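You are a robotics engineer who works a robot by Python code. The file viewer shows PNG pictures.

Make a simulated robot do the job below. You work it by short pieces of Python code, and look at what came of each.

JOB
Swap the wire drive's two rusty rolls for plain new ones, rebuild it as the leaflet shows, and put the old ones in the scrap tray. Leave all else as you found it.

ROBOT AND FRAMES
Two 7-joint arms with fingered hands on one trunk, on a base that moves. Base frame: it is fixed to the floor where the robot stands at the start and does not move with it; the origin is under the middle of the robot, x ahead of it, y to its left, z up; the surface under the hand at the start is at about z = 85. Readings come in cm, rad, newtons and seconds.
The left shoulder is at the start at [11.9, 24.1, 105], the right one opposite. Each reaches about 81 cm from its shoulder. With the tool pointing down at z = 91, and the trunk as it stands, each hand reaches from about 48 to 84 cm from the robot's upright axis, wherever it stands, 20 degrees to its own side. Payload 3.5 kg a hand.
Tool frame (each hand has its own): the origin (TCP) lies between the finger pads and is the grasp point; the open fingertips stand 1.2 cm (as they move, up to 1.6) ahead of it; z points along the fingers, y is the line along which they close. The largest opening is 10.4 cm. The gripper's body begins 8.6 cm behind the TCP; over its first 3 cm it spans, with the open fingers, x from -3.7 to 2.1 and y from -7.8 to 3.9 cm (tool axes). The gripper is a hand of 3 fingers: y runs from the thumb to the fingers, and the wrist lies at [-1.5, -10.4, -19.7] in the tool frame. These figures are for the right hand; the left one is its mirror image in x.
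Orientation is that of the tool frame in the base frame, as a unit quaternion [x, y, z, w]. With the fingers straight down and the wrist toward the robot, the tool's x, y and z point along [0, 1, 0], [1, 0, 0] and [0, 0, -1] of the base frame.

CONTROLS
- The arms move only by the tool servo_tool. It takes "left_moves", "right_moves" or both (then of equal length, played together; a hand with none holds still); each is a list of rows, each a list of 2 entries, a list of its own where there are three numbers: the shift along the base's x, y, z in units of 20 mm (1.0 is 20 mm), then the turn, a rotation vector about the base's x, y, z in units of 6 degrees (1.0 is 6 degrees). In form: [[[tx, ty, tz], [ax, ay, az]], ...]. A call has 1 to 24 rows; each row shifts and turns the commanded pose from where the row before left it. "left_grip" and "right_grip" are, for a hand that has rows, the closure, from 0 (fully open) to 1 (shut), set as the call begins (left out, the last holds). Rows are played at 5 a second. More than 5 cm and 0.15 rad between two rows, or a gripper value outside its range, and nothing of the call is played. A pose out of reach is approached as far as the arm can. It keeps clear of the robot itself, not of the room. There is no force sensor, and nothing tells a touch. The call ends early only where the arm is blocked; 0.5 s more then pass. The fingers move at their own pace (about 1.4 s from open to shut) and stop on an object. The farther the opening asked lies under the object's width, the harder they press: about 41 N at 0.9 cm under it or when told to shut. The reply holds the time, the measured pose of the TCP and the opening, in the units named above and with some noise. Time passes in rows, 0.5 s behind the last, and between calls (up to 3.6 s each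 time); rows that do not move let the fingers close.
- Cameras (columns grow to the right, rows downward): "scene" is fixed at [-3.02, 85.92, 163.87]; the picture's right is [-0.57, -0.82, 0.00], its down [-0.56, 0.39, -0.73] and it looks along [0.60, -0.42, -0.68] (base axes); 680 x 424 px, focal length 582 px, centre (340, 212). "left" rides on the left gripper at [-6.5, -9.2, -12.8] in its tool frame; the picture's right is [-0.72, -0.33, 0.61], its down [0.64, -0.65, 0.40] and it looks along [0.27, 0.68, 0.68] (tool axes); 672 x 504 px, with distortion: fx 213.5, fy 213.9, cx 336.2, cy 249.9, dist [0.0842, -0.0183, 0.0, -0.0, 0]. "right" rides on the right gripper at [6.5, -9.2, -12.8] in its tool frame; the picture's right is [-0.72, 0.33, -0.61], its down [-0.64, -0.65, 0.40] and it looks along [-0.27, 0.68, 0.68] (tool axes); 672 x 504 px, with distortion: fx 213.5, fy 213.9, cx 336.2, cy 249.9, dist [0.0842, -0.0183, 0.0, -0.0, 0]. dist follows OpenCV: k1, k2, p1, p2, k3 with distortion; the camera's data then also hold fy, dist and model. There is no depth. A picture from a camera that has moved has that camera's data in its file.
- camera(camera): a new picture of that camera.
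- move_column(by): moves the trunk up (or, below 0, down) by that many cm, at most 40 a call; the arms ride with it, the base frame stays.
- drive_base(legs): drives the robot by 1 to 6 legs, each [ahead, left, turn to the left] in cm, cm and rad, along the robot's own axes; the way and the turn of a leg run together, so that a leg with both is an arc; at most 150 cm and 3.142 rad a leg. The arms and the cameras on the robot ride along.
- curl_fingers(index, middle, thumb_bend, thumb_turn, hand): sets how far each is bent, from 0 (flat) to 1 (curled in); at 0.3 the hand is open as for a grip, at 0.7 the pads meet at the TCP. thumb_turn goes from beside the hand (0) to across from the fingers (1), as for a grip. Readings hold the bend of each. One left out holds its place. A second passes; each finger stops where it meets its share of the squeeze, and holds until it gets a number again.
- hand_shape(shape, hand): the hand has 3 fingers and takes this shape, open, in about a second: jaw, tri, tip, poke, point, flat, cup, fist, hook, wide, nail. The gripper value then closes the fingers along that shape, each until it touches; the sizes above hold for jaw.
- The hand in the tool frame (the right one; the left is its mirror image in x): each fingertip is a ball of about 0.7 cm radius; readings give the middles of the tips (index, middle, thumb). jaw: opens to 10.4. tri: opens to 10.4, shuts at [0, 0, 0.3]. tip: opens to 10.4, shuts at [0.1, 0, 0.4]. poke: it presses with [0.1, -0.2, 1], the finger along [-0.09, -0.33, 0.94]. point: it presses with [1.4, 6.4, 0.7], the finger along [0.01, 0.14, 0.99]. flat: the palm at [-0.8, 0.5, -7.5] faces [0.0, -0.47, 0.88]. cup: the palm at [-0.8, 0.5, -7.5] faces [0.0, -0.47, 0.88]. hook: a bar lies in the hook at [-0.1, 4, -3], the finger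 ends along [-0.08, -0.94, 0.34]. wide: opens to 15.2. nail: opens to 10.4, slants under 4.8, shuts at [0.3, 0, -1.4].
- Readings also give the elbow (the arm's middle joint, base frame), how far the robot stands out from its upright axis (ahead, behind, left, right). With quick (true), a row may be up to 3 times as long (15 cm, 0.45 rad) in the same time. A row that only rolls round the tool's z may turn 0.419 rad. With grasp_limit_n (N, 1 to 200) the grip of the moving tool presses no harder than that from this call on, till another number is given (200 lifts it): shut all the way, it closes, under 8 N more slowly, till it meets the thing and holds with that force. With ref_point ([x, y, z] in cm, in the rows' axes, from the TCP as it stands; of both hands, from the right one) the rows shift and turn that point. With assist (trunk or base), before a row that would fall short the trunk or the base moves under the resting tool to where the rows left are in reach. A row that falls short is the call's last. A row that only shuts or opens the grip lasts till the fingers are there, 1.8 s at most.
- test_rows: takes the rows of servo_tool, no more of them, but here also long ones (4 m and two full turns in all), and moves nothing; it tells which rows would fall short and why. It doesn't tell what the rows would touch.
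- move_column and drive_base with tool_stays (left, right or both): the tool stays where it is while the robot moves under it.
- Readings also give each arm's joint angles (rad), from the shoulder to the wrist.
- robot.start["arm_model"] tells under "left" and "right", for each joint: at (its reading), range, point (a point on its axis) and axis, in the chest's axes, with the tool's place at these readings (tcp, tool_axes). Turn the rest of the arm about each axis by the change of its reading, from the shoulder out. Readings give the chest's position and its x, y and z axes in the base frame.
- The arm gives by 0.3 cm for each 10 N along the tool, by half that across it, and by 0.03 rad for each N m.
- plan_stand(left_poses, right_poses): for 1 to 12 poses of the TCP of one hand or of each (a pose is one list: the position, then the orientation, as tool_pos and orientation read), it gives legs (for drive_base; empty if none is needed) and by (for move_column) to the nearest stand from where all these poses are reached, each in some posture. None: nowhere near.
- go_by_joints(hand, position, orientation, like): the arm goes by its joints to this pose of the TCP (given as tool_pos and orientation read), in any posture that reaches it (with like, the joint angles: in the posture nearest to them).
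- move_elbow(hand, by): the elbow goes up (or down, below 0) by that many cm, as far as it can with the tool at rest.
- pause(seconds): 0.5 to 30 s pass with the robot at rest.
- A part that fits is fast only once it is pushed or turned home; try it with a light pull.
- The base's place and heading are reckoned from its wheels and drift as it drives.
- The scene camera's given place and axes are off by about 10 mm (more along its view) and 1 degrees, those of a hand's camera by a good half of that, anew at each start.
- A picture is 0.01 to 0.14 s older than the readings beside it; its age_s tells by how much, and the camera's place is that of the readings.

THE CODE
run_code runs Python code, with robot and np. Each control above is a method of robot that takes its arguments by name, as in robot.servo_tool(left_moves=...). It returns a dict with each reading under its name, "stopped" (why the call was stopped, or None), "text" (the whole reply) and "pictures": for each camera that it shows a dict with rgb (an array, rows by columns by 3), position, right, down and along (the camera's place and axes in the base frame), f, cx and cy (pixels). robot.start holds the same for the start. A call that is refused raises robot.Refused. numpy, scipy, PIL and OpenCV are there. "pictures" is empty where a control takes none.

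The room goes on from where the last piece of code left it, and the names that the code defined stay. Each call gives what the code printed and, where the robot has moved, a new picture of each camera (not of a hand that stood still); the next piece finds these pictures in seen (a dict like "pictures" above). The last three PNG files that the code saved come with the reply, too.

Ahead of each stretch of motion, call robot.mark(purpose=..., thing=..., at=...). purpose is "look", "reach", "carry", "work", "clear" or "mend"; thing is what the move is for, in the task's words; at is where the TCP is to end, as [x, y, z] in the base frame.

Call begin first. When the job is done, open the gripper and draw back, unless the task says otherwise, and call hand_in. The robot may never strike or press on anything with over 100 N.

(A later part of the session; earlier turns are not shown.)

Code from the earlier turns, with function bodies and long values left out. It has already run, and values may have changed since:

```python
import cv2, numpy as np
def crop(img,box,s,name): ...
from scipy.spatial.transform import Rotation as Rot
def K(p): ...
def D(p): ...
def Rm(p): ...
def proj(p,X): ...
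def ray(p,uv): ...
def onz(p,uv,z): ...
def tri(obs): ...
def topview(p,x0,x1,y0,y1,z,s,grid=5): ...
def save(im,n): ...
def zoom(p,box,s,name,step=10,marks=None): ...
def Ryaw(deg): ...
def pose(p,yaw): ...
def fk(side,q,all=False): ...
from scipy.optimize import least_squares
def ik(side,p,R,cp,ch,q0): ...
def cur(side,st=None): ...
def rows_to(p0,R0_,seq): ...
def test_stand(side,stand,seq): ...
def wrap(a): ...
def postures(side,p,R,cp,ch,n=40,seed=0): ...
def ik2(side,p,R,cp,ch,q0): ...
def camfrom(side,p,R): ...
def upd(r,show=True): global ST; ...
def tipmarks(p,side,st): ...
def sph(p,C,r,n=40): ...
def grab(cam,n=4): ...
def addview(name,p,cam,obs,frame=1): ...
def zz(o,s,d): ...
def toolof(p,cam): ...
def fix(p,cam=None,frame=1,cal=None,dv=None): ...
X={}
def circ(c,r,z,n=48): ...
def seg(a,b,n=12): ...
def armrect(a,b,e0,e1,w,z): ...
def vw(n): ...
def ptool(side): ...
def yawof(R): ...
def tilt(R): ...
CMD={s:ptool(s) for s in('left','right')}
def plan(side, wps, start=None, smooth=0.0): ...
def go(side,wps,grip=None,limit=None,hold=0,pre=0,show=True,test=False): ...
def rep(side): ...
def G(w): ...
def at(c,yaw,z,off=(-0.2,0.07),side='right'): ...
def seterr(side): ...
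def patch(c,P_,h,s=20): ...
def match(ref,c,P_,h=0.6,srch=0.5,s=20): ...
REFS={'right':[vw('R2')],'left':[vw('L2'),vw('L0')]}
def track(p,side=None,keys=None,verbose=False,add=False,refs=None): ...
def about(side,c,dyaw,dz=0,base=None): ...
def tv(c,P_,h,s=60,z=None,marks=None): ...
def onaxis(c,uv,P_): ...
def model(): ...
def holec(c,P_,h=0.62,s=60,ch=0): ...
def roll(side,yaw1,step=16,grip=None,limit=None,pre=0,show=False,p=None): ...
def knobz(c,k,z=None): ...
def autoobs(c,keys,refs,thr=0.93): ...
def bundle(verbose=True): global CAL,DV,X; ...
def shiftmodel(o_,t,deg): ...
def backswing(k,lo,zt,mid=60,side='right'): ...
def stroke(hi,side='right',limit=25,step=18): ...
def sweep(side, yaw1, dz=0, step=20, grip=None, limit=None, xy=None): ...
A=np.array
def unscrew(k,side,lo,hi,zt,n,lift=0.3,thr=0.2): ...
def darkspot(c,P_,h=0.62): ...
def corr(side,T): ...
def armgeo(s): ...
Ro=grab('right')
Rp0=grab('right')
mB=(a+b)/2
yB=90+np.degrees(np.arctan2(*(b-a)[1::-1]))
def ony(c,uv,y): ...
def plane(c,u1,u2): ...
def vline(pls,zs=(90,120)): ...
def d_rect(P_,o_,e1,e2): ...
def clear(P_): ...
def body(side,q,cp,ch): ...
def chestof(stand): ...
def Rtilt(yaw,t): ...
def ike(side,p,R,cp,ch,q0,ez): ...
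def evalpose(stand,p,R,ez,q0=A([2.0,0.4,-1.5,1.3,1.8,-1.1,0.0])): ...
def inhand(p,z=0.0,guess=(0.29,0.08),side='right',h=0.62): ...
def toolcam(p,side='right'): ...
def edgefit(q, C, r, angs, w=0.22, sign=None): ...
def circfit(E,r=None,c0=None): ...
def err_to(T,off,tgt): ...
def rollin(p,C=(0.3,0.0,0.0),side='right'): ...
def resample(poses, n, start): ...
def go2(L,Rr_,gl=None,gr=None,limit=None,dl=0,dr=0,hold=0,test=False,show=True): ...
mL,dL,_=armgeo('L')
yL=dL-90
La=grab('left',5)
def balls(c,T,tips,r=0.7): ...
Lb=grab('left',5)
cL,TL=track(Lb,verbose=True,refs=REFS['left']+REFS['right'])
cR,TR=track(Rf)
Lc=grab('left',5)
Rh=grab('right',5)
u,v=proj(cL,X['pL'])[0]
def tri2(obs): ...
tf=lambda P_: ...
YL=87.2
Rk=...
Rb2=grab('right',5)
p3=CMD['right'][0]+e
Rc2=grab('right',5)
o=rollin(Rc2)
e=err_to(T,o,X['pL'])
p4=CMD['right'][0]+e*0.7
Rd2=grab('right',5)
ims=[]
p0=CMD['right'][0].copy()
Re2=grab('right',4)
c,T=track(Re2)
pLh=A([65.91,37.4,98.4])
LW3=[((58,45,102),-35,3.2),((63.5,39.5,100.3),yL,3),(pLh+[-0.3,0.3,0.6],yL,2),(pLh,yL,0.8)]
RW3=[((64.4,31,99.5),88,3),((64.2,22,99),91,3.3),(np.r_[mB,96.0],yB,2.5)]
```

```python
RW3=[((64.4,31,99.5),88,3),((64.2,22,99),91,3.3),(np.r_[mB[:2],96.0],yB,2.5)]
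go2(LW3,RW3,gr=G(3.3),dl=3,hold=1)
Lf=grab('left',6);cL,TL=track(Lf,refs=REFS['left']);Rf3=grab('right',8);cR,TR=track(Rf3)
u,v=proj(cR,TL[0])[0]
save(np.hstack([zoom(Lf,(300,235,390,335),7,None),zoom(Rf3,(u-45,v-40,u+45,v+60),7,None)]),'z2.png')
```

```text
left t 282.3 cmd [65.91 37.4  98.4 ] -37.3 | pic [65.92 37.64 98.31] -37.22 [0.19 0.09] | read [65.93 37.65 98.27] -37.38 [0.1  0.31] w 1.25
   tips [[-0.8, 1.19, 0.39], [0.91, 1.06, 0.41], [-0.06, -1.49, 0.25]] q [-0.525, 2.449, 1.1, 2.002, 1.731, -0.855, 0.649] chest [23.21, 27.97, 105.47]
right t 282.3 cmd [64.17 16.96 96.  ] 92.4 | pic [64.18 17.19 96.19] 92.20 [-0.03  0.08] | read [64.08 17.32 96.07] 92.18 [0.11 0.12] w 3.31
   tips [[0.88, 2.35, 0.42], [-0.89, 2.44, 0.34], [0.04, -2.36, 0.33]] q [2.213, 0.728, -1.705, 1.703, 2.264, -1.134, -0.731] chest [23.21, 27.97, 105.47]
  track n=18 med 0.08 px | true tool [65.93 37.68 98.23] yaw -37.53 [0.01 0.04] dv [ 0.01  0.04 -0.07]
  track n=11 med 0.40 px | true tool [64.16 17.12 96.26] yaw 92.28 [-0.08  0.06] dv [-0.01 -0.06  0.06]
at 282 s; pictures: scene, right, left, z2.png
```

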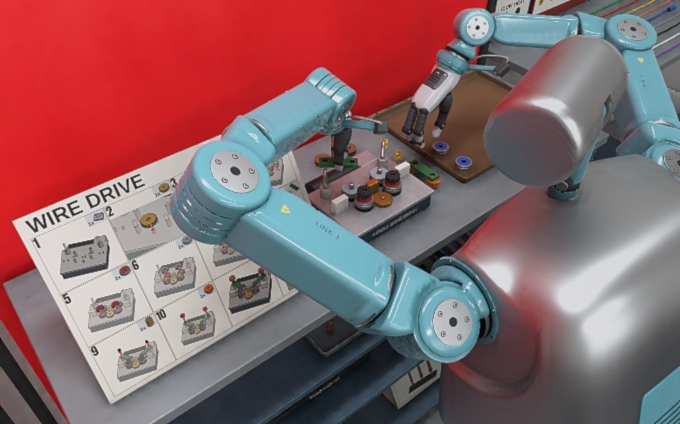

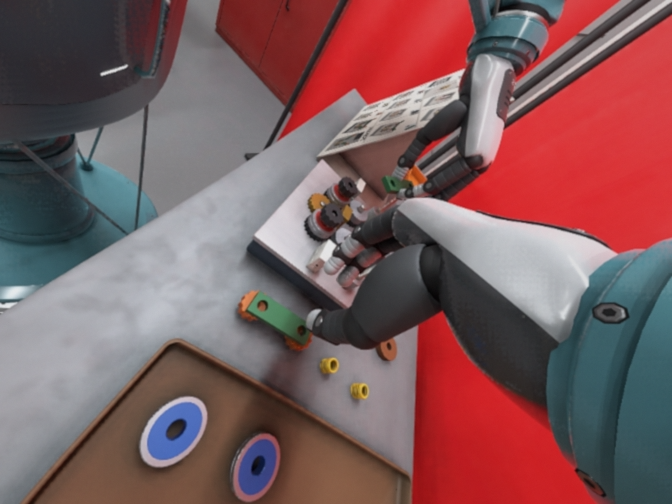

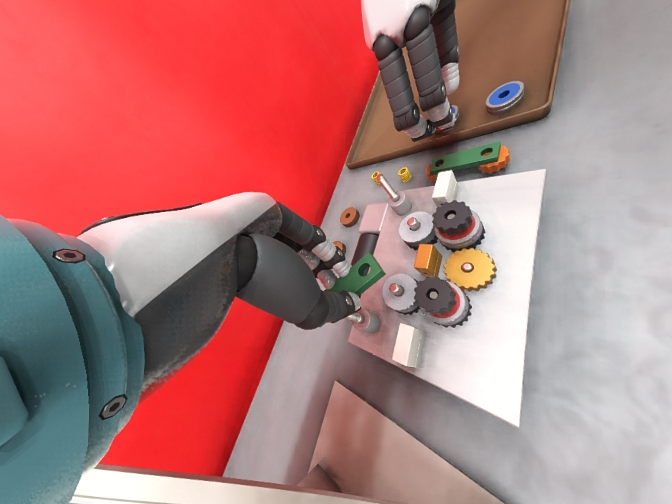

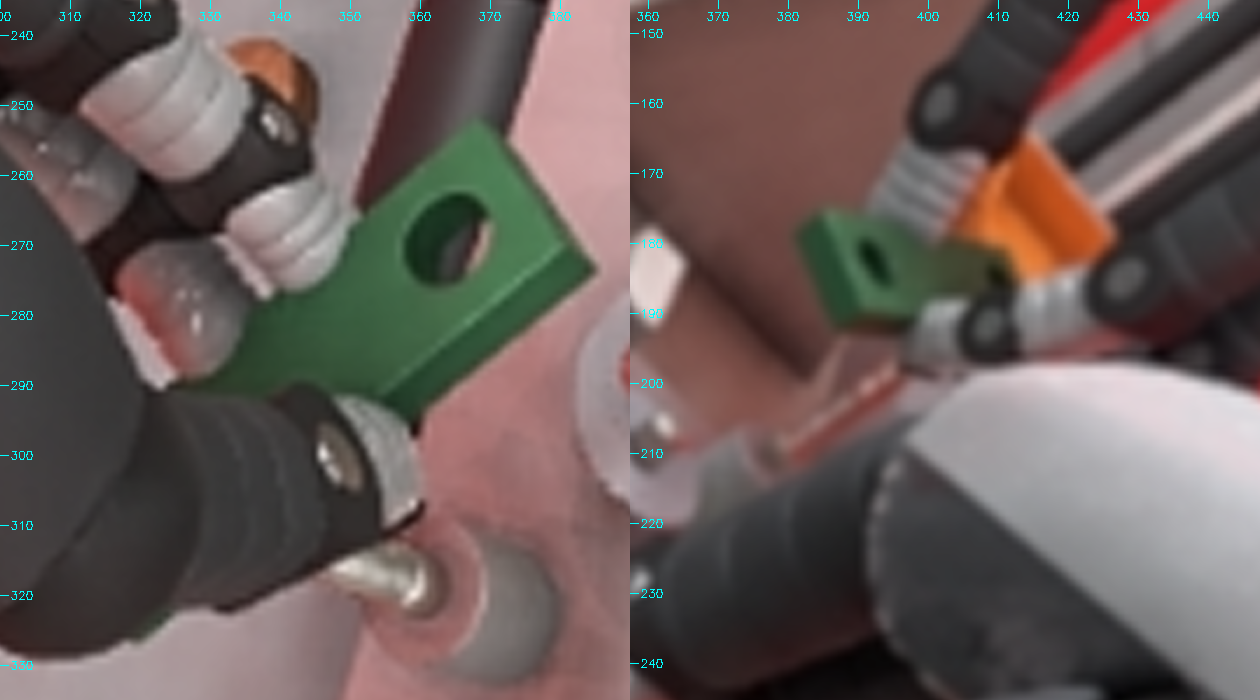

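```python
# plate frame: x from the pin hole (-2.5) to the post hole (+2.5); top face z=0; y to the left of x seen from above
HL,HW,TH=3.55,1.05,0.65
def plate_pts(sg,parts):
    out=[]
    def S(a,b,n):
        a,b=A(a,float),A(b,float);t=np.linspace(0.08,0.92,n)[:,None];out.extend([(p,(b-a)/np.linalg.norm(b-a)) for p in a+t*(b-a)])
    for k,*ar in parts:
        if k=='long': y,z,x0,x1=ar;S((x0,y*sg*HW,-z*TH),(x1,y*sg*HW,-z*TH),8)
        if k=='end': x,z=ar;S((x*HL,-HW,-z*TH),(x*HL,HW,-z*TH),8)
        if k=='vert': x,y=ar;S((x*HL,y*sg*HW,0),(x*HL,y*sg*HW,-TH),3)
        if k=='hole':
            for a in np.radians(np.arange(0,360,24)): out.append((A([ar[0]*2.5+0.53*np.cos(a),0.53*np.sin(a),0]),A([-np.sin(a),np.cos(a),0])))
    return A([o[0] for o in out]),A([o[1] for o in out])
def fitplate(views,p0,R0,w=2.0,prior=(0.3,0.15)):
    x=np.zeros(6);pose=lambda x:(p0+x[:3],Rot.from_rotvec(x[3:]).as_matrix()@R0)
    for it in range(5):
        obs=[];p,R=pose(x)
        for c_,(Pp,Tt),wt in views:
            g=cv2.GaussianBlur(c_['rgb'].astype(np.float32),(0,0),0.5);uv=proj(c_,p+Pp@R.T);t=proj(c_,p+(Pp+0.02*Tt)@R.T)-uv;t/=np.linalg.norm(t,axis=1)[:,None];n=t[:,::-1]*[1,-1]
            ww=w if it<2 else 1.2;s=np.arange(-ww,ww+.01,0.1);Q=(uv[:,None]+s[None,:,None]*n[:,None]).astype(np.float32)
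            v=cv2.remap(g,Q[...,0],Q[...,1],cv2.INTER_CUBIC);from scipy.ndimage import gaussian_filter1d as gf
            d=np.linalg.norm(gf(v,3,axis=1,order=1,mode='nearest'),axis=2);i=d.argmax(1);ok=(i>0)&(i<len(s)-1)
            obs.append((c_,Pp[ok],(uv+s[i][:,None]*n)[ok],n[ok],wt))
        def f(x):
            p,R=pose(x);return np.concatenate([((proj(c_,p+Pp@R.T)-U)*n).sum(1)*wt/0.3 for c_,Pp,U,n,wt in obs]+[x[:3]/prior[0],x[3:]/prior[1]])
        s_=least_squares(f,x,loss='soft_l1',x_scale=[.1,.1,.1,.03,.03,.03]);x=s_.x
    return (*pose(x),np.median(abs(s_.fun))*0.3)
def plate_outline(p,R):
    cs=[A([a*HL,b*HW,-z*TH]) for z in(0,1) for a,b in((-1,-1),(1,-1),(1,1),(-1,1))]
    Pp=np.vstack([seg(cs[o+i],cs[o+(i+1)%4],14) for o in(0,4) for i in range(4)]+[circ((s*2.5,0),0.53,0,14) for s in(-1,1)]);return p+Pp@R.T
def pdesc(p,R,s):
    hp,hk=p+R@[-2.5,0,-TH],p+R@[2.5,0,-TH]
    print('  plate mid',p,'dir %.1f'%np.degrees(np.arctan2(R[1,0],R[0,0])),'pitch(post end up) %.1f roll(+y up) %.1f'%(np.degrees(R[2,0]),np.degrees(R[2,1])),'| pin hole',hp,'err',X['p'+s][:2]-hp[:2],'| post hole',hk,'err',X['k'+s][:2]-hk[:2]);return hp,hk
RpL=Rot.from_euler('z',dL,degrees=True).as_matrix()
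# left arm: thumb side is plate +y
partsL=[('long',1,0,-3.55,-0.9),('long',1,1,-3.55,-1.0),('long',-1,0,-3.55,-1.6),('end',-1,0),('vert',-1,1),('hole',-1)]
partsR=[('end',-1,0),('end',-1,1),('long',-1,1,-3.55,-1.5),('long',1,0,-3.55,-1.8),('vert',-1,1),('hole',-1),('long',1,0,1.3,3.5)]
cLc,TLc=track(Lc,refs=REFS['left'])
pp,Rp_,m=fitplate([(cLc,plate_pts(1,partsL[:-1]),1)],np.r_[mL,92.55],RpL);print('seated',m);pdesc(pp,Rp_,'L')
p0_=TL[0]+TLc[1]@TLc[1].T@(np.r_[mL,92.55]-TLc[0])+[0,0,-0.1]
for nm,views in(('left only',[(cL,plate_pts(1,partsL),1)]),('both',[(cL,plate_pts(1,partsL),1),(cR,plate_pts(1,partsR),0.7)])):
    pp,Rp_,m=fitplate(views,p0_,RpL);print(nm,m);pdesc(pp,Rp_,'L')
O=plate_outline(pp,Rp_)
save(np.hstack([zoom(Lf,(310,240,390,310),9,None,marks=proj(cL,O)),zoom(Rf3,(u-30,v-20,u+20,v+23.75),14.4,None,marks=proj(cR,O))[:630]]),'z2.png')
```

```text
track n=18 med 0.10 px | true tool [66.03 37.63 92.55] yaw -37.56 [0.05 0.2 ] dv [-0.05  0.01  0.04]
seated 0.11981455977830646
  plate mid [65.33 37.84 93.33] dir 50.7 pitch(post end up) -2.2 roll(+y up) 2.0 | pin hole [63.72 35.9  92.77] err [ 0.69 -0.24] | post hole [66.88 39.76 92.58] err [ 0.56 -0.13]
left only 0.14118491580363804
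  plate mid [65.14 37.95 99.11] dir 55.4 pitch(post end up) 4.6 roll(+y up) 3.1 | pin hole [63.72 35.96 98.26] err [ 0.69 -0.3 ] | post hole [66.55 40.06 98.66] err [ 0.89 -0.43]
both 0.27394201336840074
  plate mid [65.74 37.73 98.19] dir 53.8 pitch(post end up) 1.0 roll(+y up) -0.5 | pin hole [64.28 35.72 97.5 ] err [ 0.13 -0.06] | post hole [67.23 39.75 97.59] err [ 0.21 -0.13]
at 282 s; pictures: z2.png
```

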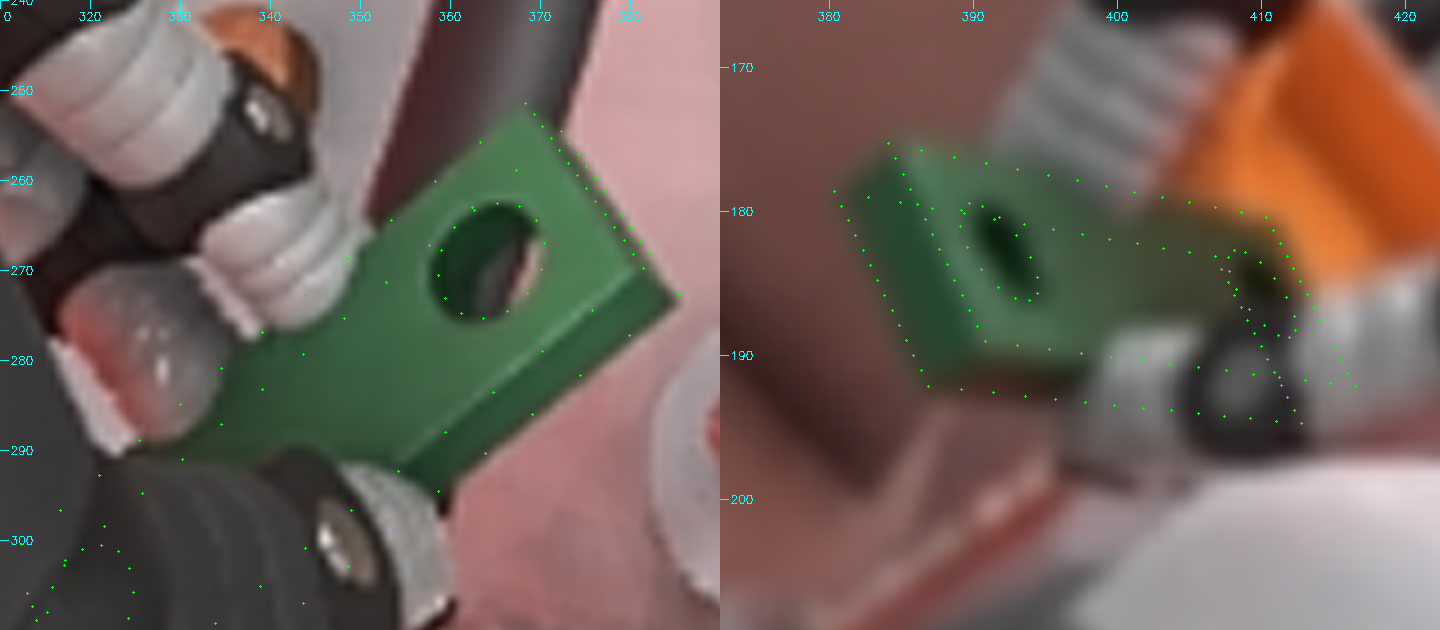

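```python
cLa=track(La,refs=REFS['left'])[0];cLb=track(Lb,refs=REFS['left'])[0];cRo=track(Ro)[0];cRp0=track(Rp0)[0]
RpR=Rot.from_euler('z',armgeo('R')[1],degrees=True).as_matrix();mR=armgeo('R')[0]
from scipy.ndimage import gaussian_filter1d as gf
def offs(c_,p,R,parts,sg):
    out=[]
    for prt in parts:
        Pp,Tt=plate_pts(sg,[prt]);g=cv2.GaussianBlur(c_['rgb'].astype(np.float32),(0,0),0.5)
        d3=np.cross(Tt,[0,0,1.]) if prt[0]!='vert' else np.tile([1.,0,0],(len(Pp),1));ctr=A([-2.5,0,0]) if prt[0]=='hole' else A([0,0,0.])
        d3*=np.sign(((Pp-ctr)*d3).sum(1))[:,None];s=np.arange(-0.25,0.251,0.01)
        Q=proj(c_,(p+(Pp[:,None]+s[None,:,None]*d3[:,None])@R.T).reshape(-1,3)).reshape(len(Pp),len(s),2).astype(np.float32)
        v=cv2.remap(g,Q[...,0],Q[...,1],cv2.INTER_CUBIC);d=np.linalg.norm(gf(v,3,axis=1,order=1,mode='nearest'),axis=2)
        out.append((prt[:3],round(float(np.median(s[d.argmax(1)])),2)))
    return out
pa=[('long',1,0,-3.5,-1.2),('long',1,1,-3.0,-1.2),('long',-1,0,-3.5,-0.5),('end',-1,0)]
for c_ in(cLa,cLb): print(offs(c_,np.r_[mL,92.55],RpL,pa,1))
for c_ in(cRo,cRp0): print(offs(c_,np.r_[mR,92.55],RpR,pa,-1))
print(offs(cL,pp,Rp_,pa+[('hole',-1)],1))
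a=zoom(Lb,(320,240,400,310),9,None,marks=proj(cLb,plate_outline(np.r_[mL,92.55],RpL)))
b=zoom(Rp0,(280,250,360,320),9,None,marks=proj(cRp0,plate_outline(np.r_[mR,92.55],RpR)));save(np.hstack([a,b]),'z.png')
```

```text
track n=18 med 0.03 px | true tool [66.04 37.79 96.67] yaw -37.64 [-0.3   0.17] dv [ 0.03  0.07 -0.04]
  track n=18 med 0.01 px | true tool [65.98 37.63 92.53] yaw -37.60 [-0.01  0.31] dv [-0.06  0.01  0.06]
  track n=17 med 0.43 px | true tool [66.63 26.64 94.96] yaw 44.37 [0.15 0.09] dv [-0.04 -0.1  -0.08]
  track n=17 med 0.34 px | true tool [66.65 26.78 92.64] yaw 44.66 [-0.22  0.3 ] dv [ 0.17 -0.05 -0.04]
[(('long', 1, 0), 0.02), (('long', 1, 1), 0.04), (('long', -1, 0), 0.12), (('end', -1, 0), 0.01)]
[(('long', 1, 0), 0.0), (('long', 1, 1), 0.04), (('long', -1, 0), 0.1), (('end', -1, 0), 0.02)]
[(('long', 1, 0), 0.04), (('long', 1, 1), 0.07), (('long', -1, 0), 0.09), (('end', -1, 0), 0.04)]
[(('long', 1, 0), 0.05), (('long', 1, 1), 0.07), (('long', -1, 0), 0.03), (('end', -1, 0), 0.02)]
[(('long', 1, 0), 0.0), (('long', 1, 1), 0.06), (('long', -1, 0), 0.0), (('end', -1, 0), 0.1), (('hole', -1), 0.0)]
at 282 s; pictures: z.png
```

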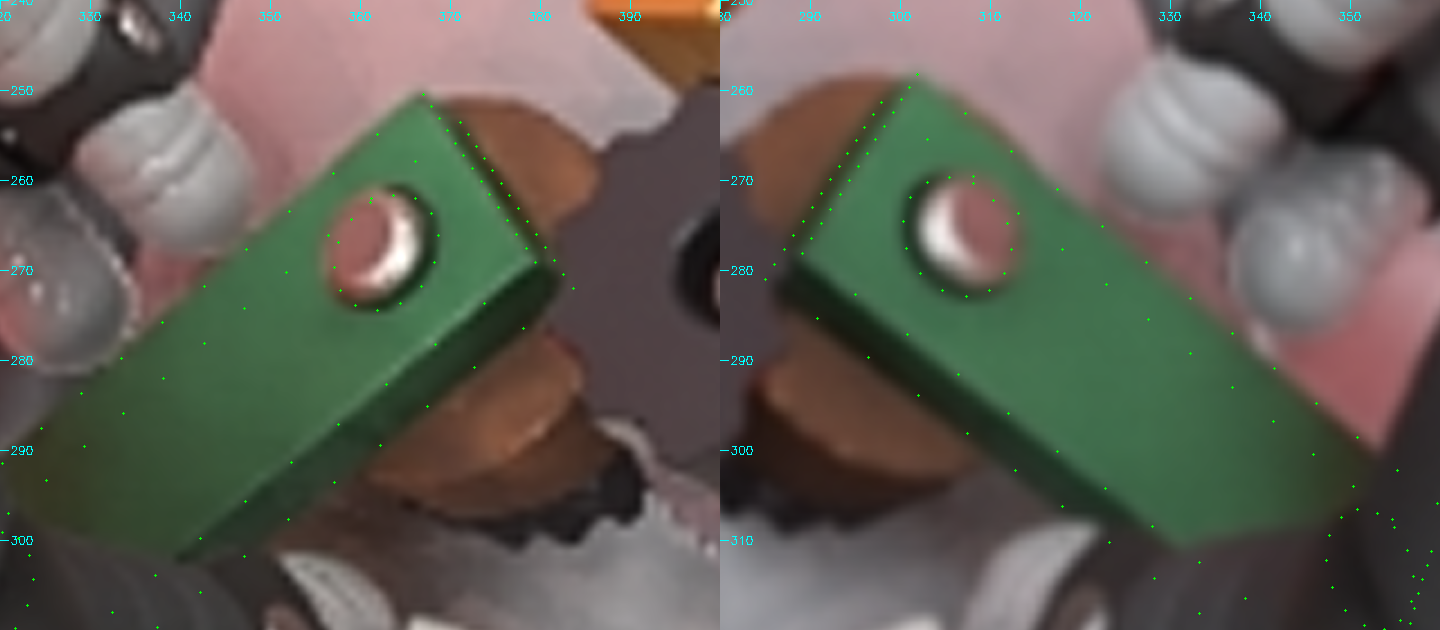

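```python
HL,HW,TH=3.58,1.1,0.72
partsL=[('long',1,0,-3.55,-0.9),('long',1,1,-3.55,-1.0),('long',-1,0,-3.55,-2.0),('end',-1,1),('hole',-1)]
partsR=[('end',-1,0),('end',-1,1),('long',-1,1,-3.55,-1.5),('long',1,0,-3.55,-1.8),('vert',-1,1),('hole',-1),('long',1,0,1.3,3.5)]
for w in(1.5,2.2):
    pp,Rp_,m=fitplate([(cL,plate_pts(1,partsL),1),(cR,plate_pts(1,partsR),0.8)],A([65.76,37.72,98.2]),Rot.from_rotvec(RpL[:,0]*0.08).as_matrix()@RpL,w=w,prior=(0.1,0.15));print(m);pdesc(pp,Rp_,'L')
# direct triangulation of the visible features
for n,a,b in[('pin hole',(363.8,269.1),(392.5,183.0)),('top corner thumb side',(380.2,268.7),(385.3,175.2)),('top corner finger side',(368.3,251.6),(391.2,189.3)),('bottom corner thumb side',(385.3,273.4),(380.8,179.0))]:
    print(n,*tri2([(cL,a),(cR,b)]))
O=plate_outline(pp,Rp_)
save(np.hstack([zoom(Lf,(310,240,390,310),9,None,marks=proj(cL,O)),zoom(Rf3,(u-30,v-20,u+20,v+23.75),14.4,None,marks=proj(cR,O))[:630]]),'z2.png')
```

```text
0.1059319768694322
  plate mid [65.82 37.76 98.18] dir 53.1 pitch(post end up) 0.4 roll(+y up) 2.3 | pin hole [64.3  35.78 97.44] err [ 0.11 -0.12] | post hole [67.31 39.78 97.48] err [ 0.14 -0.15]
0.10903601857795286
  plate mid [65.82 37.76 98.19] dir 53.1 pitch(post end up) 0.6 roll(+y up) 2.2 | pin hole [64.3  35.78 97.44] err [ 0.11 -0.12] | post hole [67.3  39.78 97.49] err [ 0.14 -0.15]
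pin hole [64.33 35.75 98.17] [[-0.3, -0.1], [-0.2, -0.0]]
top corner thumb side [62.87 35.46 98.25] [[-0.2, -0.1], [-0.1, -0.0]]
top corner finger side [64.53 34.26 98.13] [[-0.3, -0.1], [-0.2, -0.0]]
bottom corner thumb side [62.87 35.54 97.44] [[-0.5, -0.1], [-0.3, -0.1]]
at 282 s; pictures: z2.png
```

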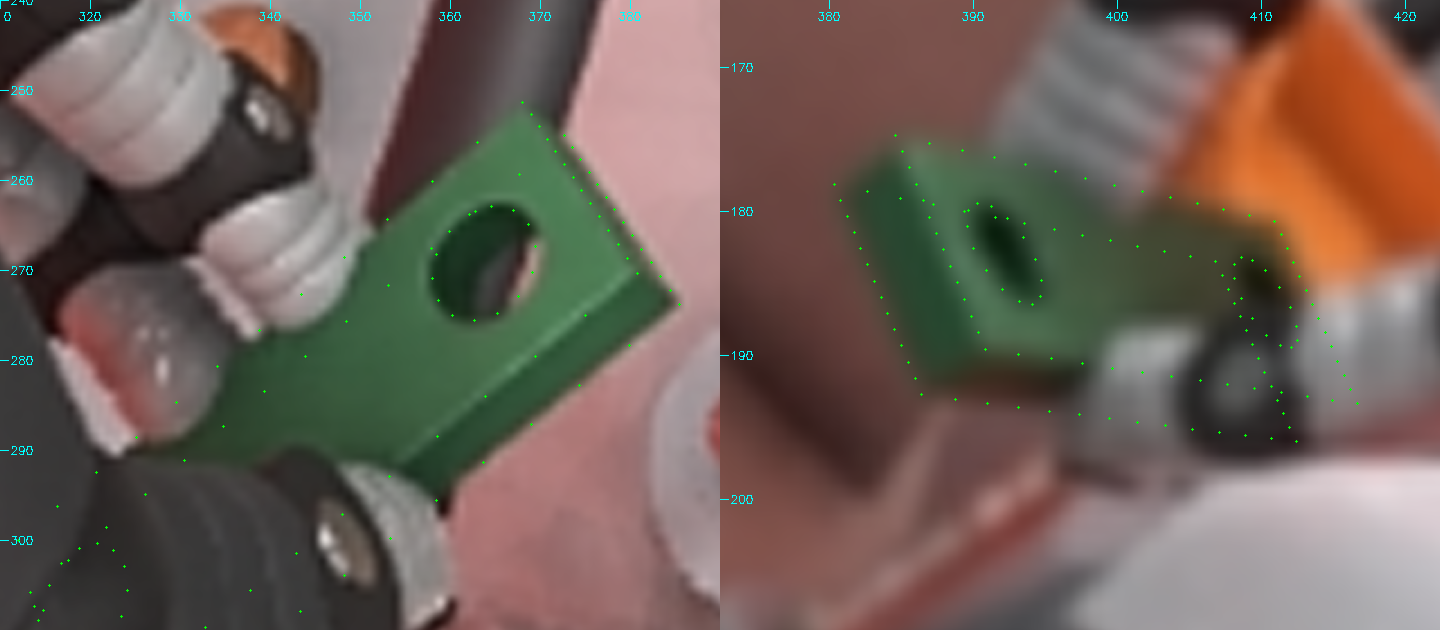

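```python
INH=(TL[1].T@(pp-TL[0]),TL[1].T@Rp_);print(INH[0])
yL2=yL-0.3
p=CMD['left'][0]+[0.12,-0.13,0];p[2]=97.25
go('left',[(p,yL2,0.6)],hold=1)
def lplate(w=1.5,parts=None):
    global Lf,Rf3,cL,TL,cR,pp,Rp_
    Lf=grab('left',6);cL,TL=track(Lf,refs=REFS['left']);Rf3=grab('right',8);cR,TR=track(Rf3)
    p0_,R0_=TL[0]+TL[1]@INH[0],TL[1]@INH[1];pdesc(p0_,R0_,'L')
    pp,Rp_,m=fitplate([(cL,plate_pts(1,parts or partsL),1),(cR,plate_pts(1,partsR),0.8)],p0_,R0_,w=w,prior=(0.1,0.1));print(m);r=pdesc(pp,Rp_,'L')
    O=plate_outline(pp,Rp_);u,v=proj(cR,TL[0])[0]
    save(np.hstack([zoom(Lf,(310,240,390,320),8,None,marks=proj(cL,O)),zoom(Rf3,(u-32,v-28,u+32,v+36),10,None,marks=proj(cR,O[::2]))[:640]]),'z2.png');return r
hp,hk=lplate()
```

```text
[-0.   -0.13  0.05]
left t 283.1 cmd [66.03 37.27 97.25] -37.6 | pic [65.97 37.4  97.05] -37.77 [0.13 0.04] | read [65.97 37.46 97.16] -37.79 [0.05 0.15] w 1.25
   tips [[-0.8, 1.19, 0.39], [0.91, 1.06, 0.41], [-0.06, -1.49, 0.25]] q [-0.545, 2.457, 1.084, 2.007, 1.702, -0.829, 0.663] chest [23.21, 27.97, 105.47]
  track n=18 med 0.12 px | true tool [66.08 37.44 97.09] yaw -38.04 [ 0.08 -0.  ] dv [0.12 0.05 0.04]
  track n=11 med 0.67 px | true tool [64.17 17.11 96.25] yaw 92.21 [-0.09  0.06] dv [-0.01 -0.07  0.06]
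  plate mid [65.98 37.53 97.05] dir 52.6 pitch(post end up) 0.6 roll(+y up) 2.1 | pin hole [64.44 35.56 96.3 ] err [-0.03  0.1 ] | post hole [67.48 39.53 96.35] err [-0.04  0.1 ]
0.1450223043388771
  plate mid [66.   37.51 97.02] dir 52.5 pitch(post end up) 0.8 roll(+y up) 1.8 | pin hole [64.46 35.55 96.27] err [-0.06  0.1 ] | post hole [67.51 39.52 96.34] err [-0.07  0.11]
at 283 s; pictures: scene, left, z2.png
```

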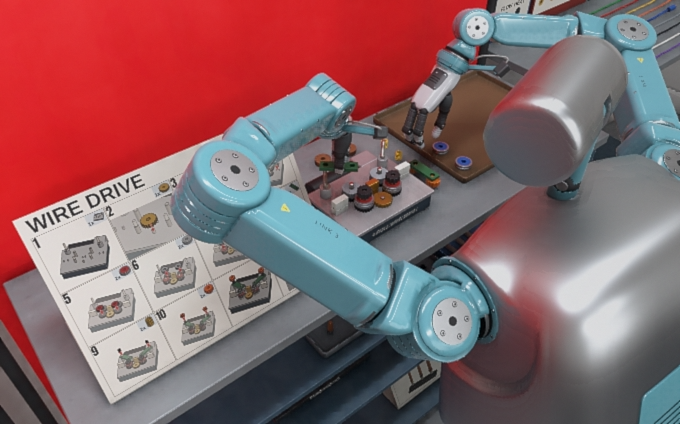

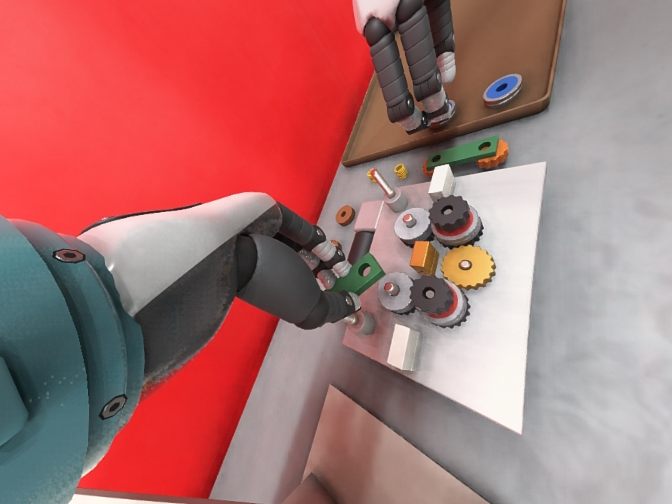

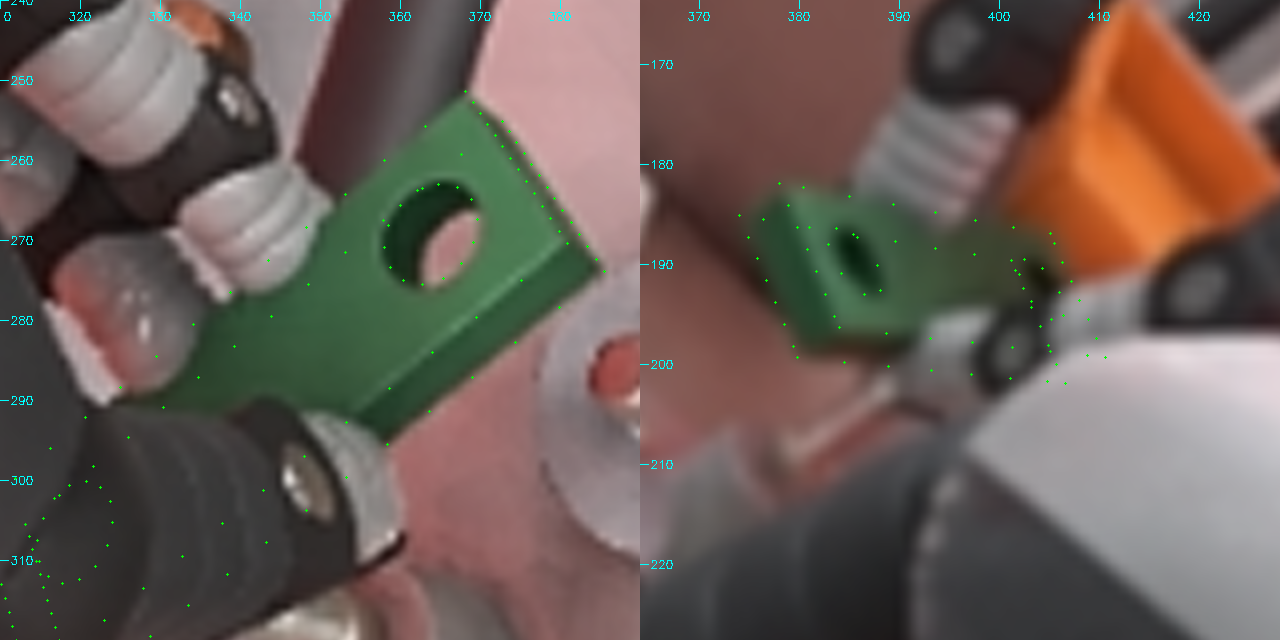

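```python
p=CMD['left'][0]+[-0.05,0.09,0]
go('left',[(np.r_[p[:2],97.15],yL2,0.3),(np.r_[p[:2],96.15],yL2,0.25)],hold=0,show=False)
hp,hk=lplate()
if abs(np.degrees(Rp_[2,0]))<3 and pp[2]<96.2:
    p=CMD['left'][0]+np.r_[(X['pL'][:2]-hp[:2])*0.7,0]
    go('left',[(np.r_[p[:2],94.0],yL2,0.5)],hold=0)
    hp,hk=lplate()
```

```text
track n=18 med 0.11 px | true tool [66.03 37.5  96.09] yaw -38.05 [0.01 0.06] dv [ 0.05  0.15 -0.03]
  track n=11 med 0.46 px | true tool [64.16 17.13 96.25] yaw 92.27 [-0.09  0.05] dv [-0.01 -0.05  0.07]
  plate mid [65.92 37.58 96.04] dir 52.6 pitch(post end up) 0.6 roll(+y up) 2.2 | pin hole [64.38 35.62 95.29] err [0.03 0.04] | post hole [67.42 39.59 95.35] err [0.02 0.04]
0.15185299684391543
  plate mid [65.94 37.61 96.01] dir 50.0 pitch(post end up) 0.4 roll(+y up) 2.2 | pin hole [64.31 35.72 95.27] err [ 0.1  -0.06] | post hole [67.53 39.54 95.31] err [-0.09  0.08]
left t 285.6 cmd [66.05 37.32 94.  ] -37.6 | pic [65.86 37.36 93.94] -37.82 [ 0.12 -0.03] | read [66.   37.45 93.91] -37.79 [0.1  0.31] w 1.19
   tips [[-0.9, 1.23, 0.33], [0.91, 1.06, 0.41], [0.03, -1.55, 0.33]] q [-0.581, 2.459, 1.03, 2.053, 1.592, -0.764, 0.74] chest [23.21, 27.97, 105.47]
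  track n=18 med 0.11 px | true tool [66.01 37.52 93.95] yaw -38.01 [0.2  0.01] dv [0.15 0.16 0.01]
  track n=11 med 0.59 px | true tool [64.16 17.12 96.25] yaw 92.20 [-0.1   0.06] dv [-0.02 -0.06  0.07]
  plate mid [65.9 37.6 93.9] dir 52.7 pitch(post end up) 0.7 roll(+y up) 2.0 | pin hole [64.37 35.64 93.15] err [0.04 0.02] | post hole [67.41 39.61 93.21] err [0.04 0.02]
0.18457035536473676
  plate mid [65.95 37.62 93.84] dir 49.7 pitch(post end up) 0.5 roll(+y up) 2.0 | pin hole [64.31 35.73 93.1 ] err [ 0.09 -0.08] | post hole [67.55 39.55 93.14] err [-0.11  0.08]
at 286 s; pictures: scene, left, z2.png
```

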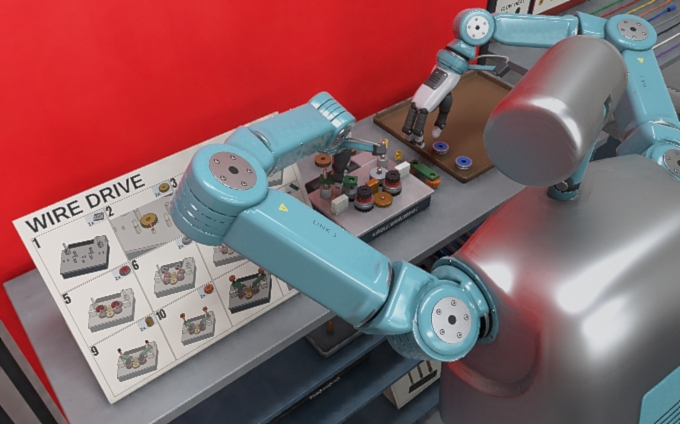

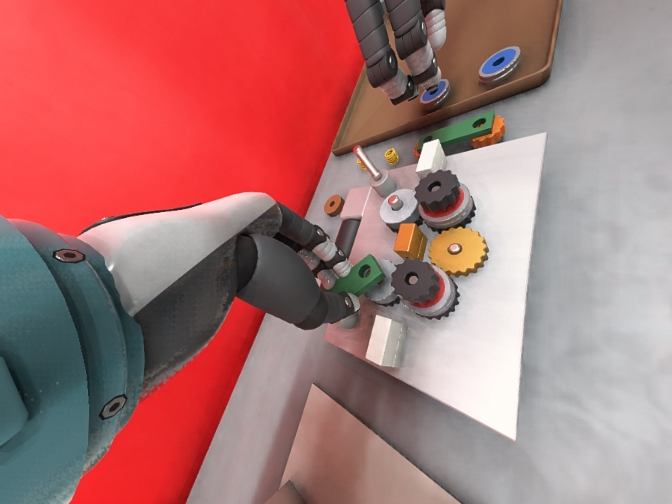

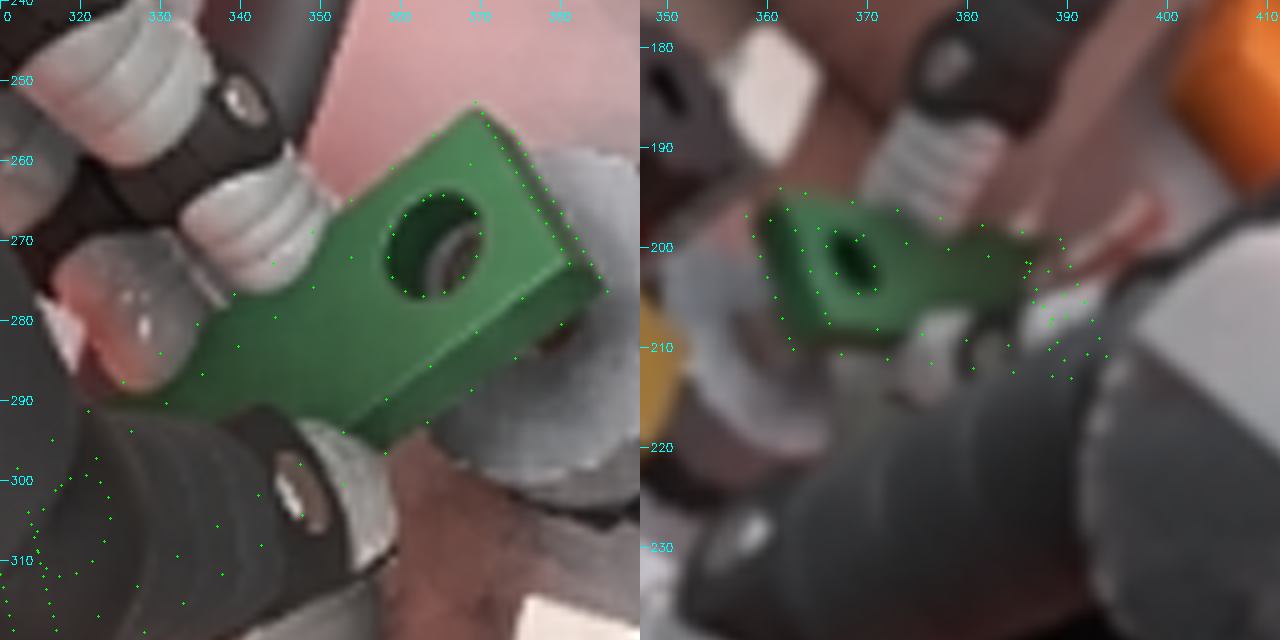

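```python
INH=(TL[1].T@(pp-TL[0]),TL[1].T@Rp_)
yL2+=1.0
p=CMD['left'][0]+[0.05,-0.045,0]
go('left',[(np.r_[p[:2],93.85],yL2,0.3),(np.r_[p[:2],93.15],yL2,0.24)],hold=0)
hp,hk=lplate()
```

```text
left t 286.8 cmd [66.1  37.27 93.15] -36.6 | pic [66.01 37.39 92.93] -36.73 [0.09 0.03] | read [66.01 37.36 93.  ] -36.87 [0.15 0.21] w 1.06
   tips [[-0.94, 1.1, 0.46], [0.89, 1.06, 0.38], [0.02, -1.53, 0.23]] q [-0.606, 2.464, 1.028, 2.061, 1.538, -0.764, 0.796] chest [23.21, 27.99, 105.46]
  track n=18 med 0.13 px | true tool [66.07 37.43 92.98] yaw -36.99 [0.19 0.06] dv [0.07 0.03 0.06]
  track n=11 med 0.46 px | true tool [64.16 17.14 96.25] yaw 92.26 [-0.09  0.05] dv [-0.01 -0.06  0.07]
  plate mid [66.   37.52 92.87] dir 50.8 pitch(post end up) 0.5 roll(+y up) 2.1 | pin hole [64.41 35.61 92.13] err [0.   0.05] | post hole [67.57 39.48 92.18] err [-0.13  0.15]
0.16448436823771984
  plate mid [66.02 37.52 92.84] dir 52.5 pitch(post end up) 0.1 roll(+y up) 1.6 | pin hole [64.48 35.55 92.12] err [-0.07  0.1 ] | post hole [67.53 39.52 92.12] err [-0.09  0.11]
at 287 s; pictures: scene, left, z2.png
```

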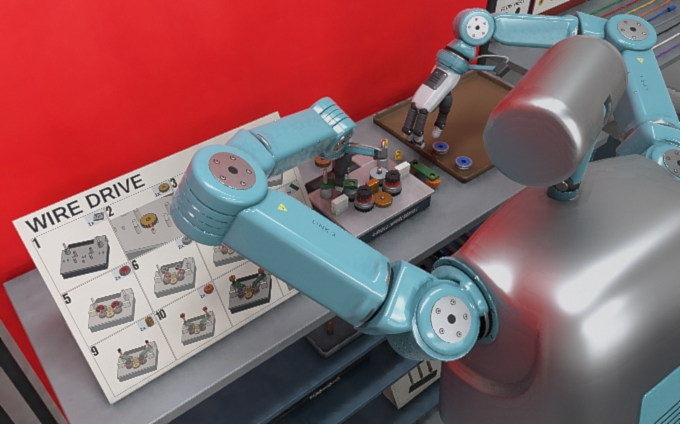

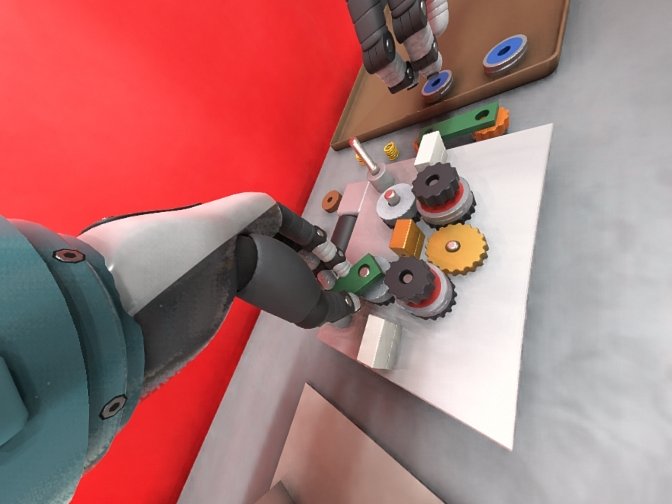

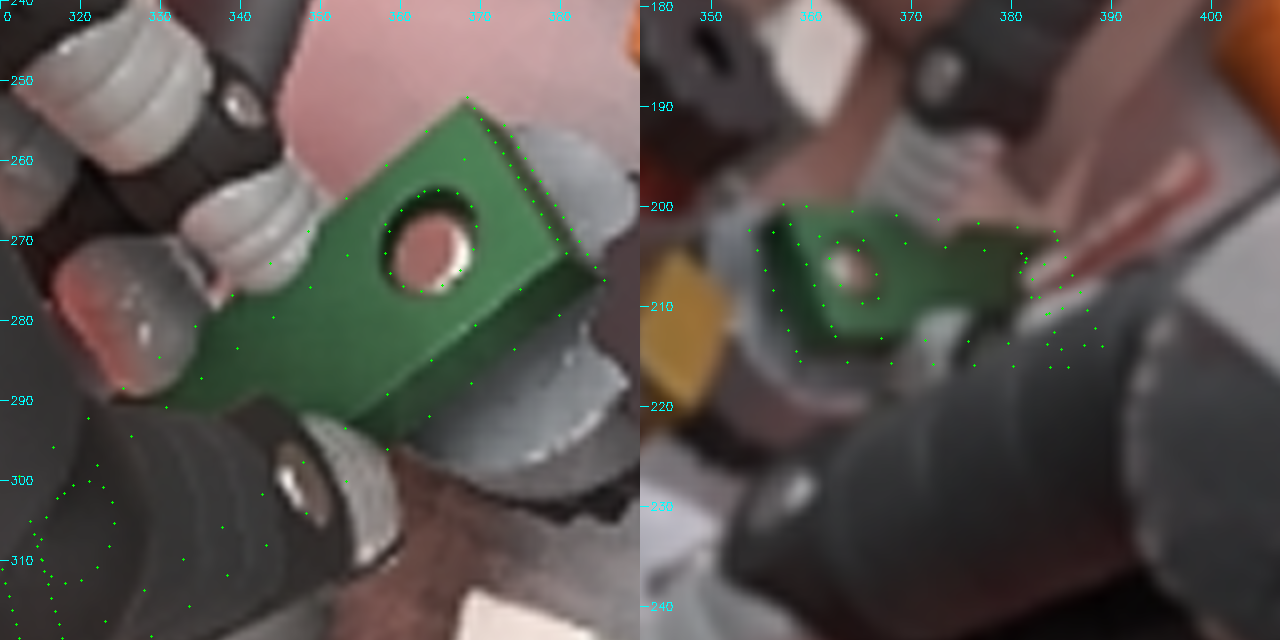

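```python
p=CMD['left'][0]+[-0.05,0.08,0];p[2]=92.62
go('left',[(p,yL2-0.3,0.27)],hold=0)
hp,hk=lplate()
save(np.hstack([zoom(x,(320,240,400,320),8,None) for x in(Lc,Lf)]),'z.png')
```

```text
left t 287.6 cmd [66.05 37.35 92.62] -36.9 | pic [65.97 37.33 92.61] -36.90 [ 0.31 -0.02] | read [65.97 37.45 92.61] -36.87 [0.15 0.21] w 1.04
   tips [[-0.91, 1.15, 0.48], [0.87, 1.28, 0.37], [0.02, -1.53, 0.23]] q [-0.609, 2.463, 1.019, 2.07, 1.517, -0.756, 0.81] chest [23.21, 27.96, 105.46]
  track n=18 med 0.08 px | true tool [66.03 37.48 92.59] yaw -37.01 [0.35 0.05] dv [ 0.06  0.15 -0.02]
  track n=11 med 0.53 px | true tool [64.17 17.12 96.26] yaw 92.27 [-0.07  0.06] dv [-0.   -0.06  0.06]
  plate mid [65.97 37.57 92.48] dir 50.7 pitch(post end up) 0.6 roll(+y up) 2.0 | pin hole [64.37 35.66 91.73] err [ 0.04 -0.  ] | post hole [67.53 39.53 91.79] err [-0.09  0.1 ]
0.16596505991607063
  plate mid [66.   37.55 92.52] dir 52.3 pitch(post end up) 0.6 roll(+y up) 0.7 | pin hole [64.47 35.58 91.78] err [-0.06  0.08] | post hole [67.53 39.53 91.83] err [-0.09  0.1 ]
at 288 s; pictures: scene, left, z2.png, z.png
```

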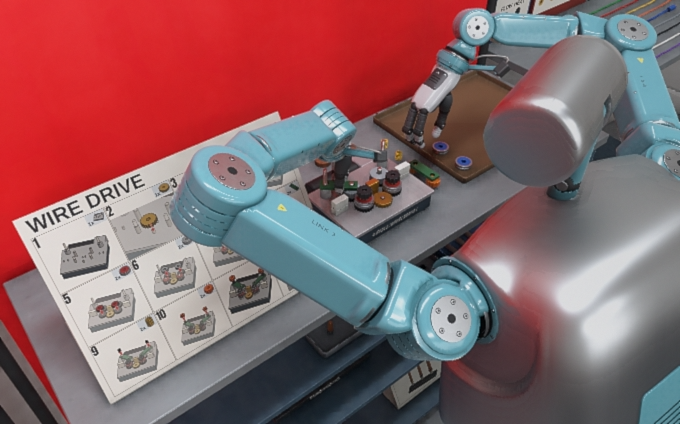

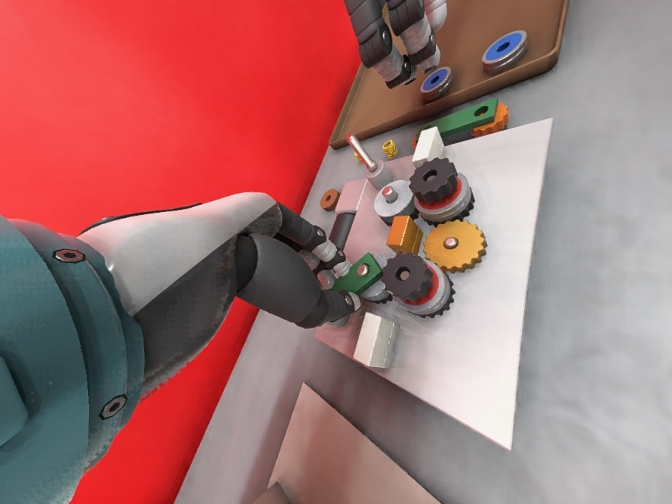

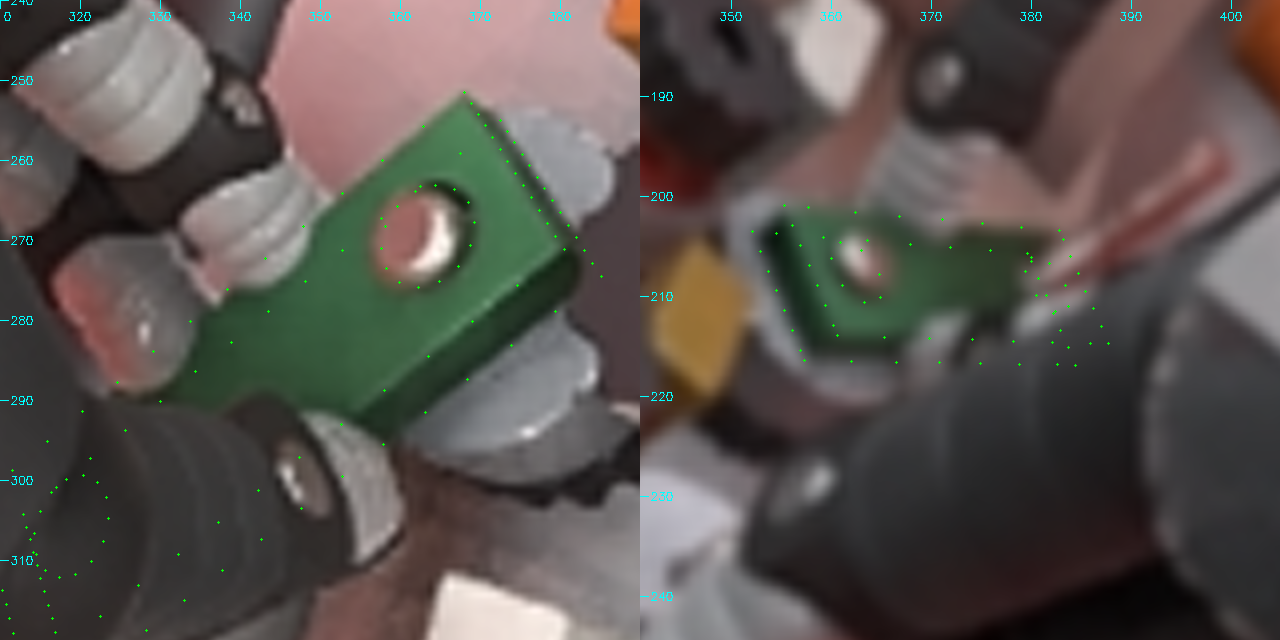

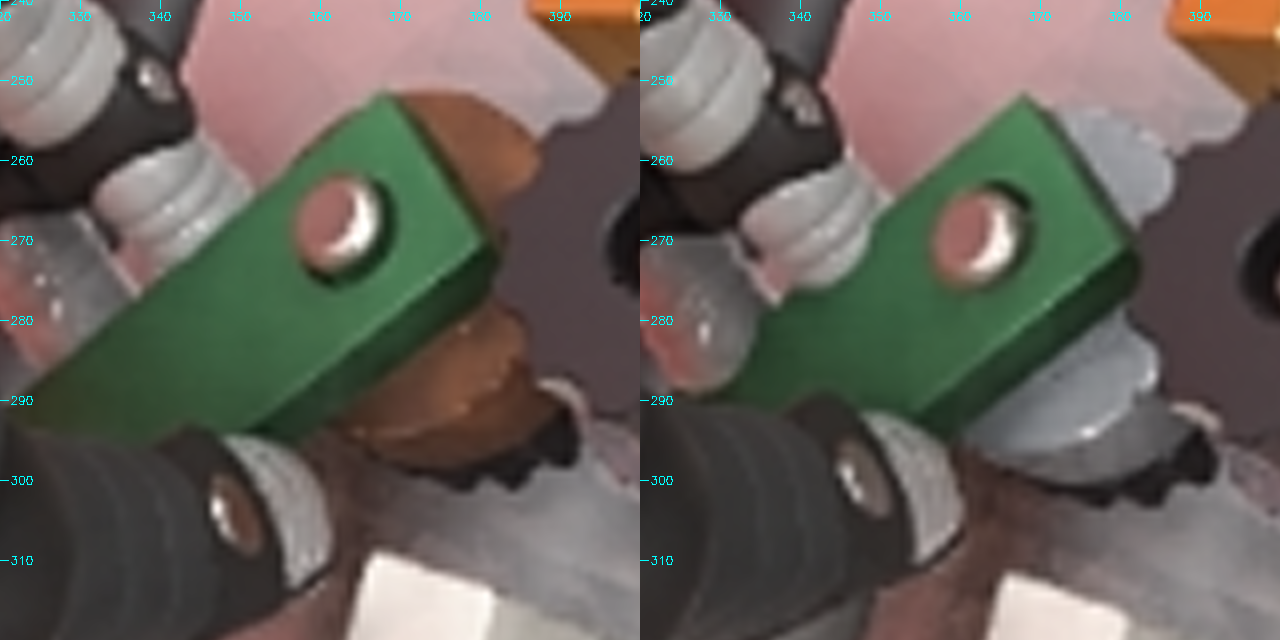

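```python
uR=proj(cR,(64.17,16.96,87.85))[0];uL=proj(cL,(64.17,16.96,87.85))[0]
Rk0=Rot.from_euler('z',yB-90,degrees=True).as_matrix();pk0=A([64.17,16.96,87.85])
# the thumb side (toward -y) is plate -y
pR_=[('long',-1,0,-3.5,2.5),('long',-1,1,-1.4,1.4),('long',1,0,-3.5,2.5),('end',-1,0),('hole',-1)]
pL_=[('long',-1,0,-3.5,3.3),('long',1,0,-3.5,0.5),('end',-1,0),('hole',-1)]
ppk,Rpk,m=fitplate([(cR,plate_pts(1,pR_),1),(cL,plate_pts(1,pL_),0.8)],pk0,Rk0,w=2.0,prior=(0.15,0.03));print(m);pdesc(ppk,Rpk,'R')
O=plate_outline(ppk,Rpk)
save(np.hstack([zoom(Rf3,(uR[0]-45,uR[1]-40,uR[0]+45,uR[1]+40),8,None,marks=proj(cR,O))[:630],zoom(Lf,(uL[0]-50,uL[1]-45,uL[0]+50,uL[1]+45),7,None,marks=proj(cL,O))[:630]]),'z.png')
print(TR[0],CMD['right'][0])
```

```text
0.174226524390664
  plate mid [64.18 16.89 87.83] dir 4.5 pitch(post end up) 0.4 roll(+y up) -0.2 | pin hole [61.69 16.7  87.1 ] err [ 3.18 11.8 ] | post hole [66.68 17.09 87.13] err [1.71 7.83]
[64.16 17.12 96.26] [64.17 16.96 96.  ]
at 288 s; pictures: z.png
```

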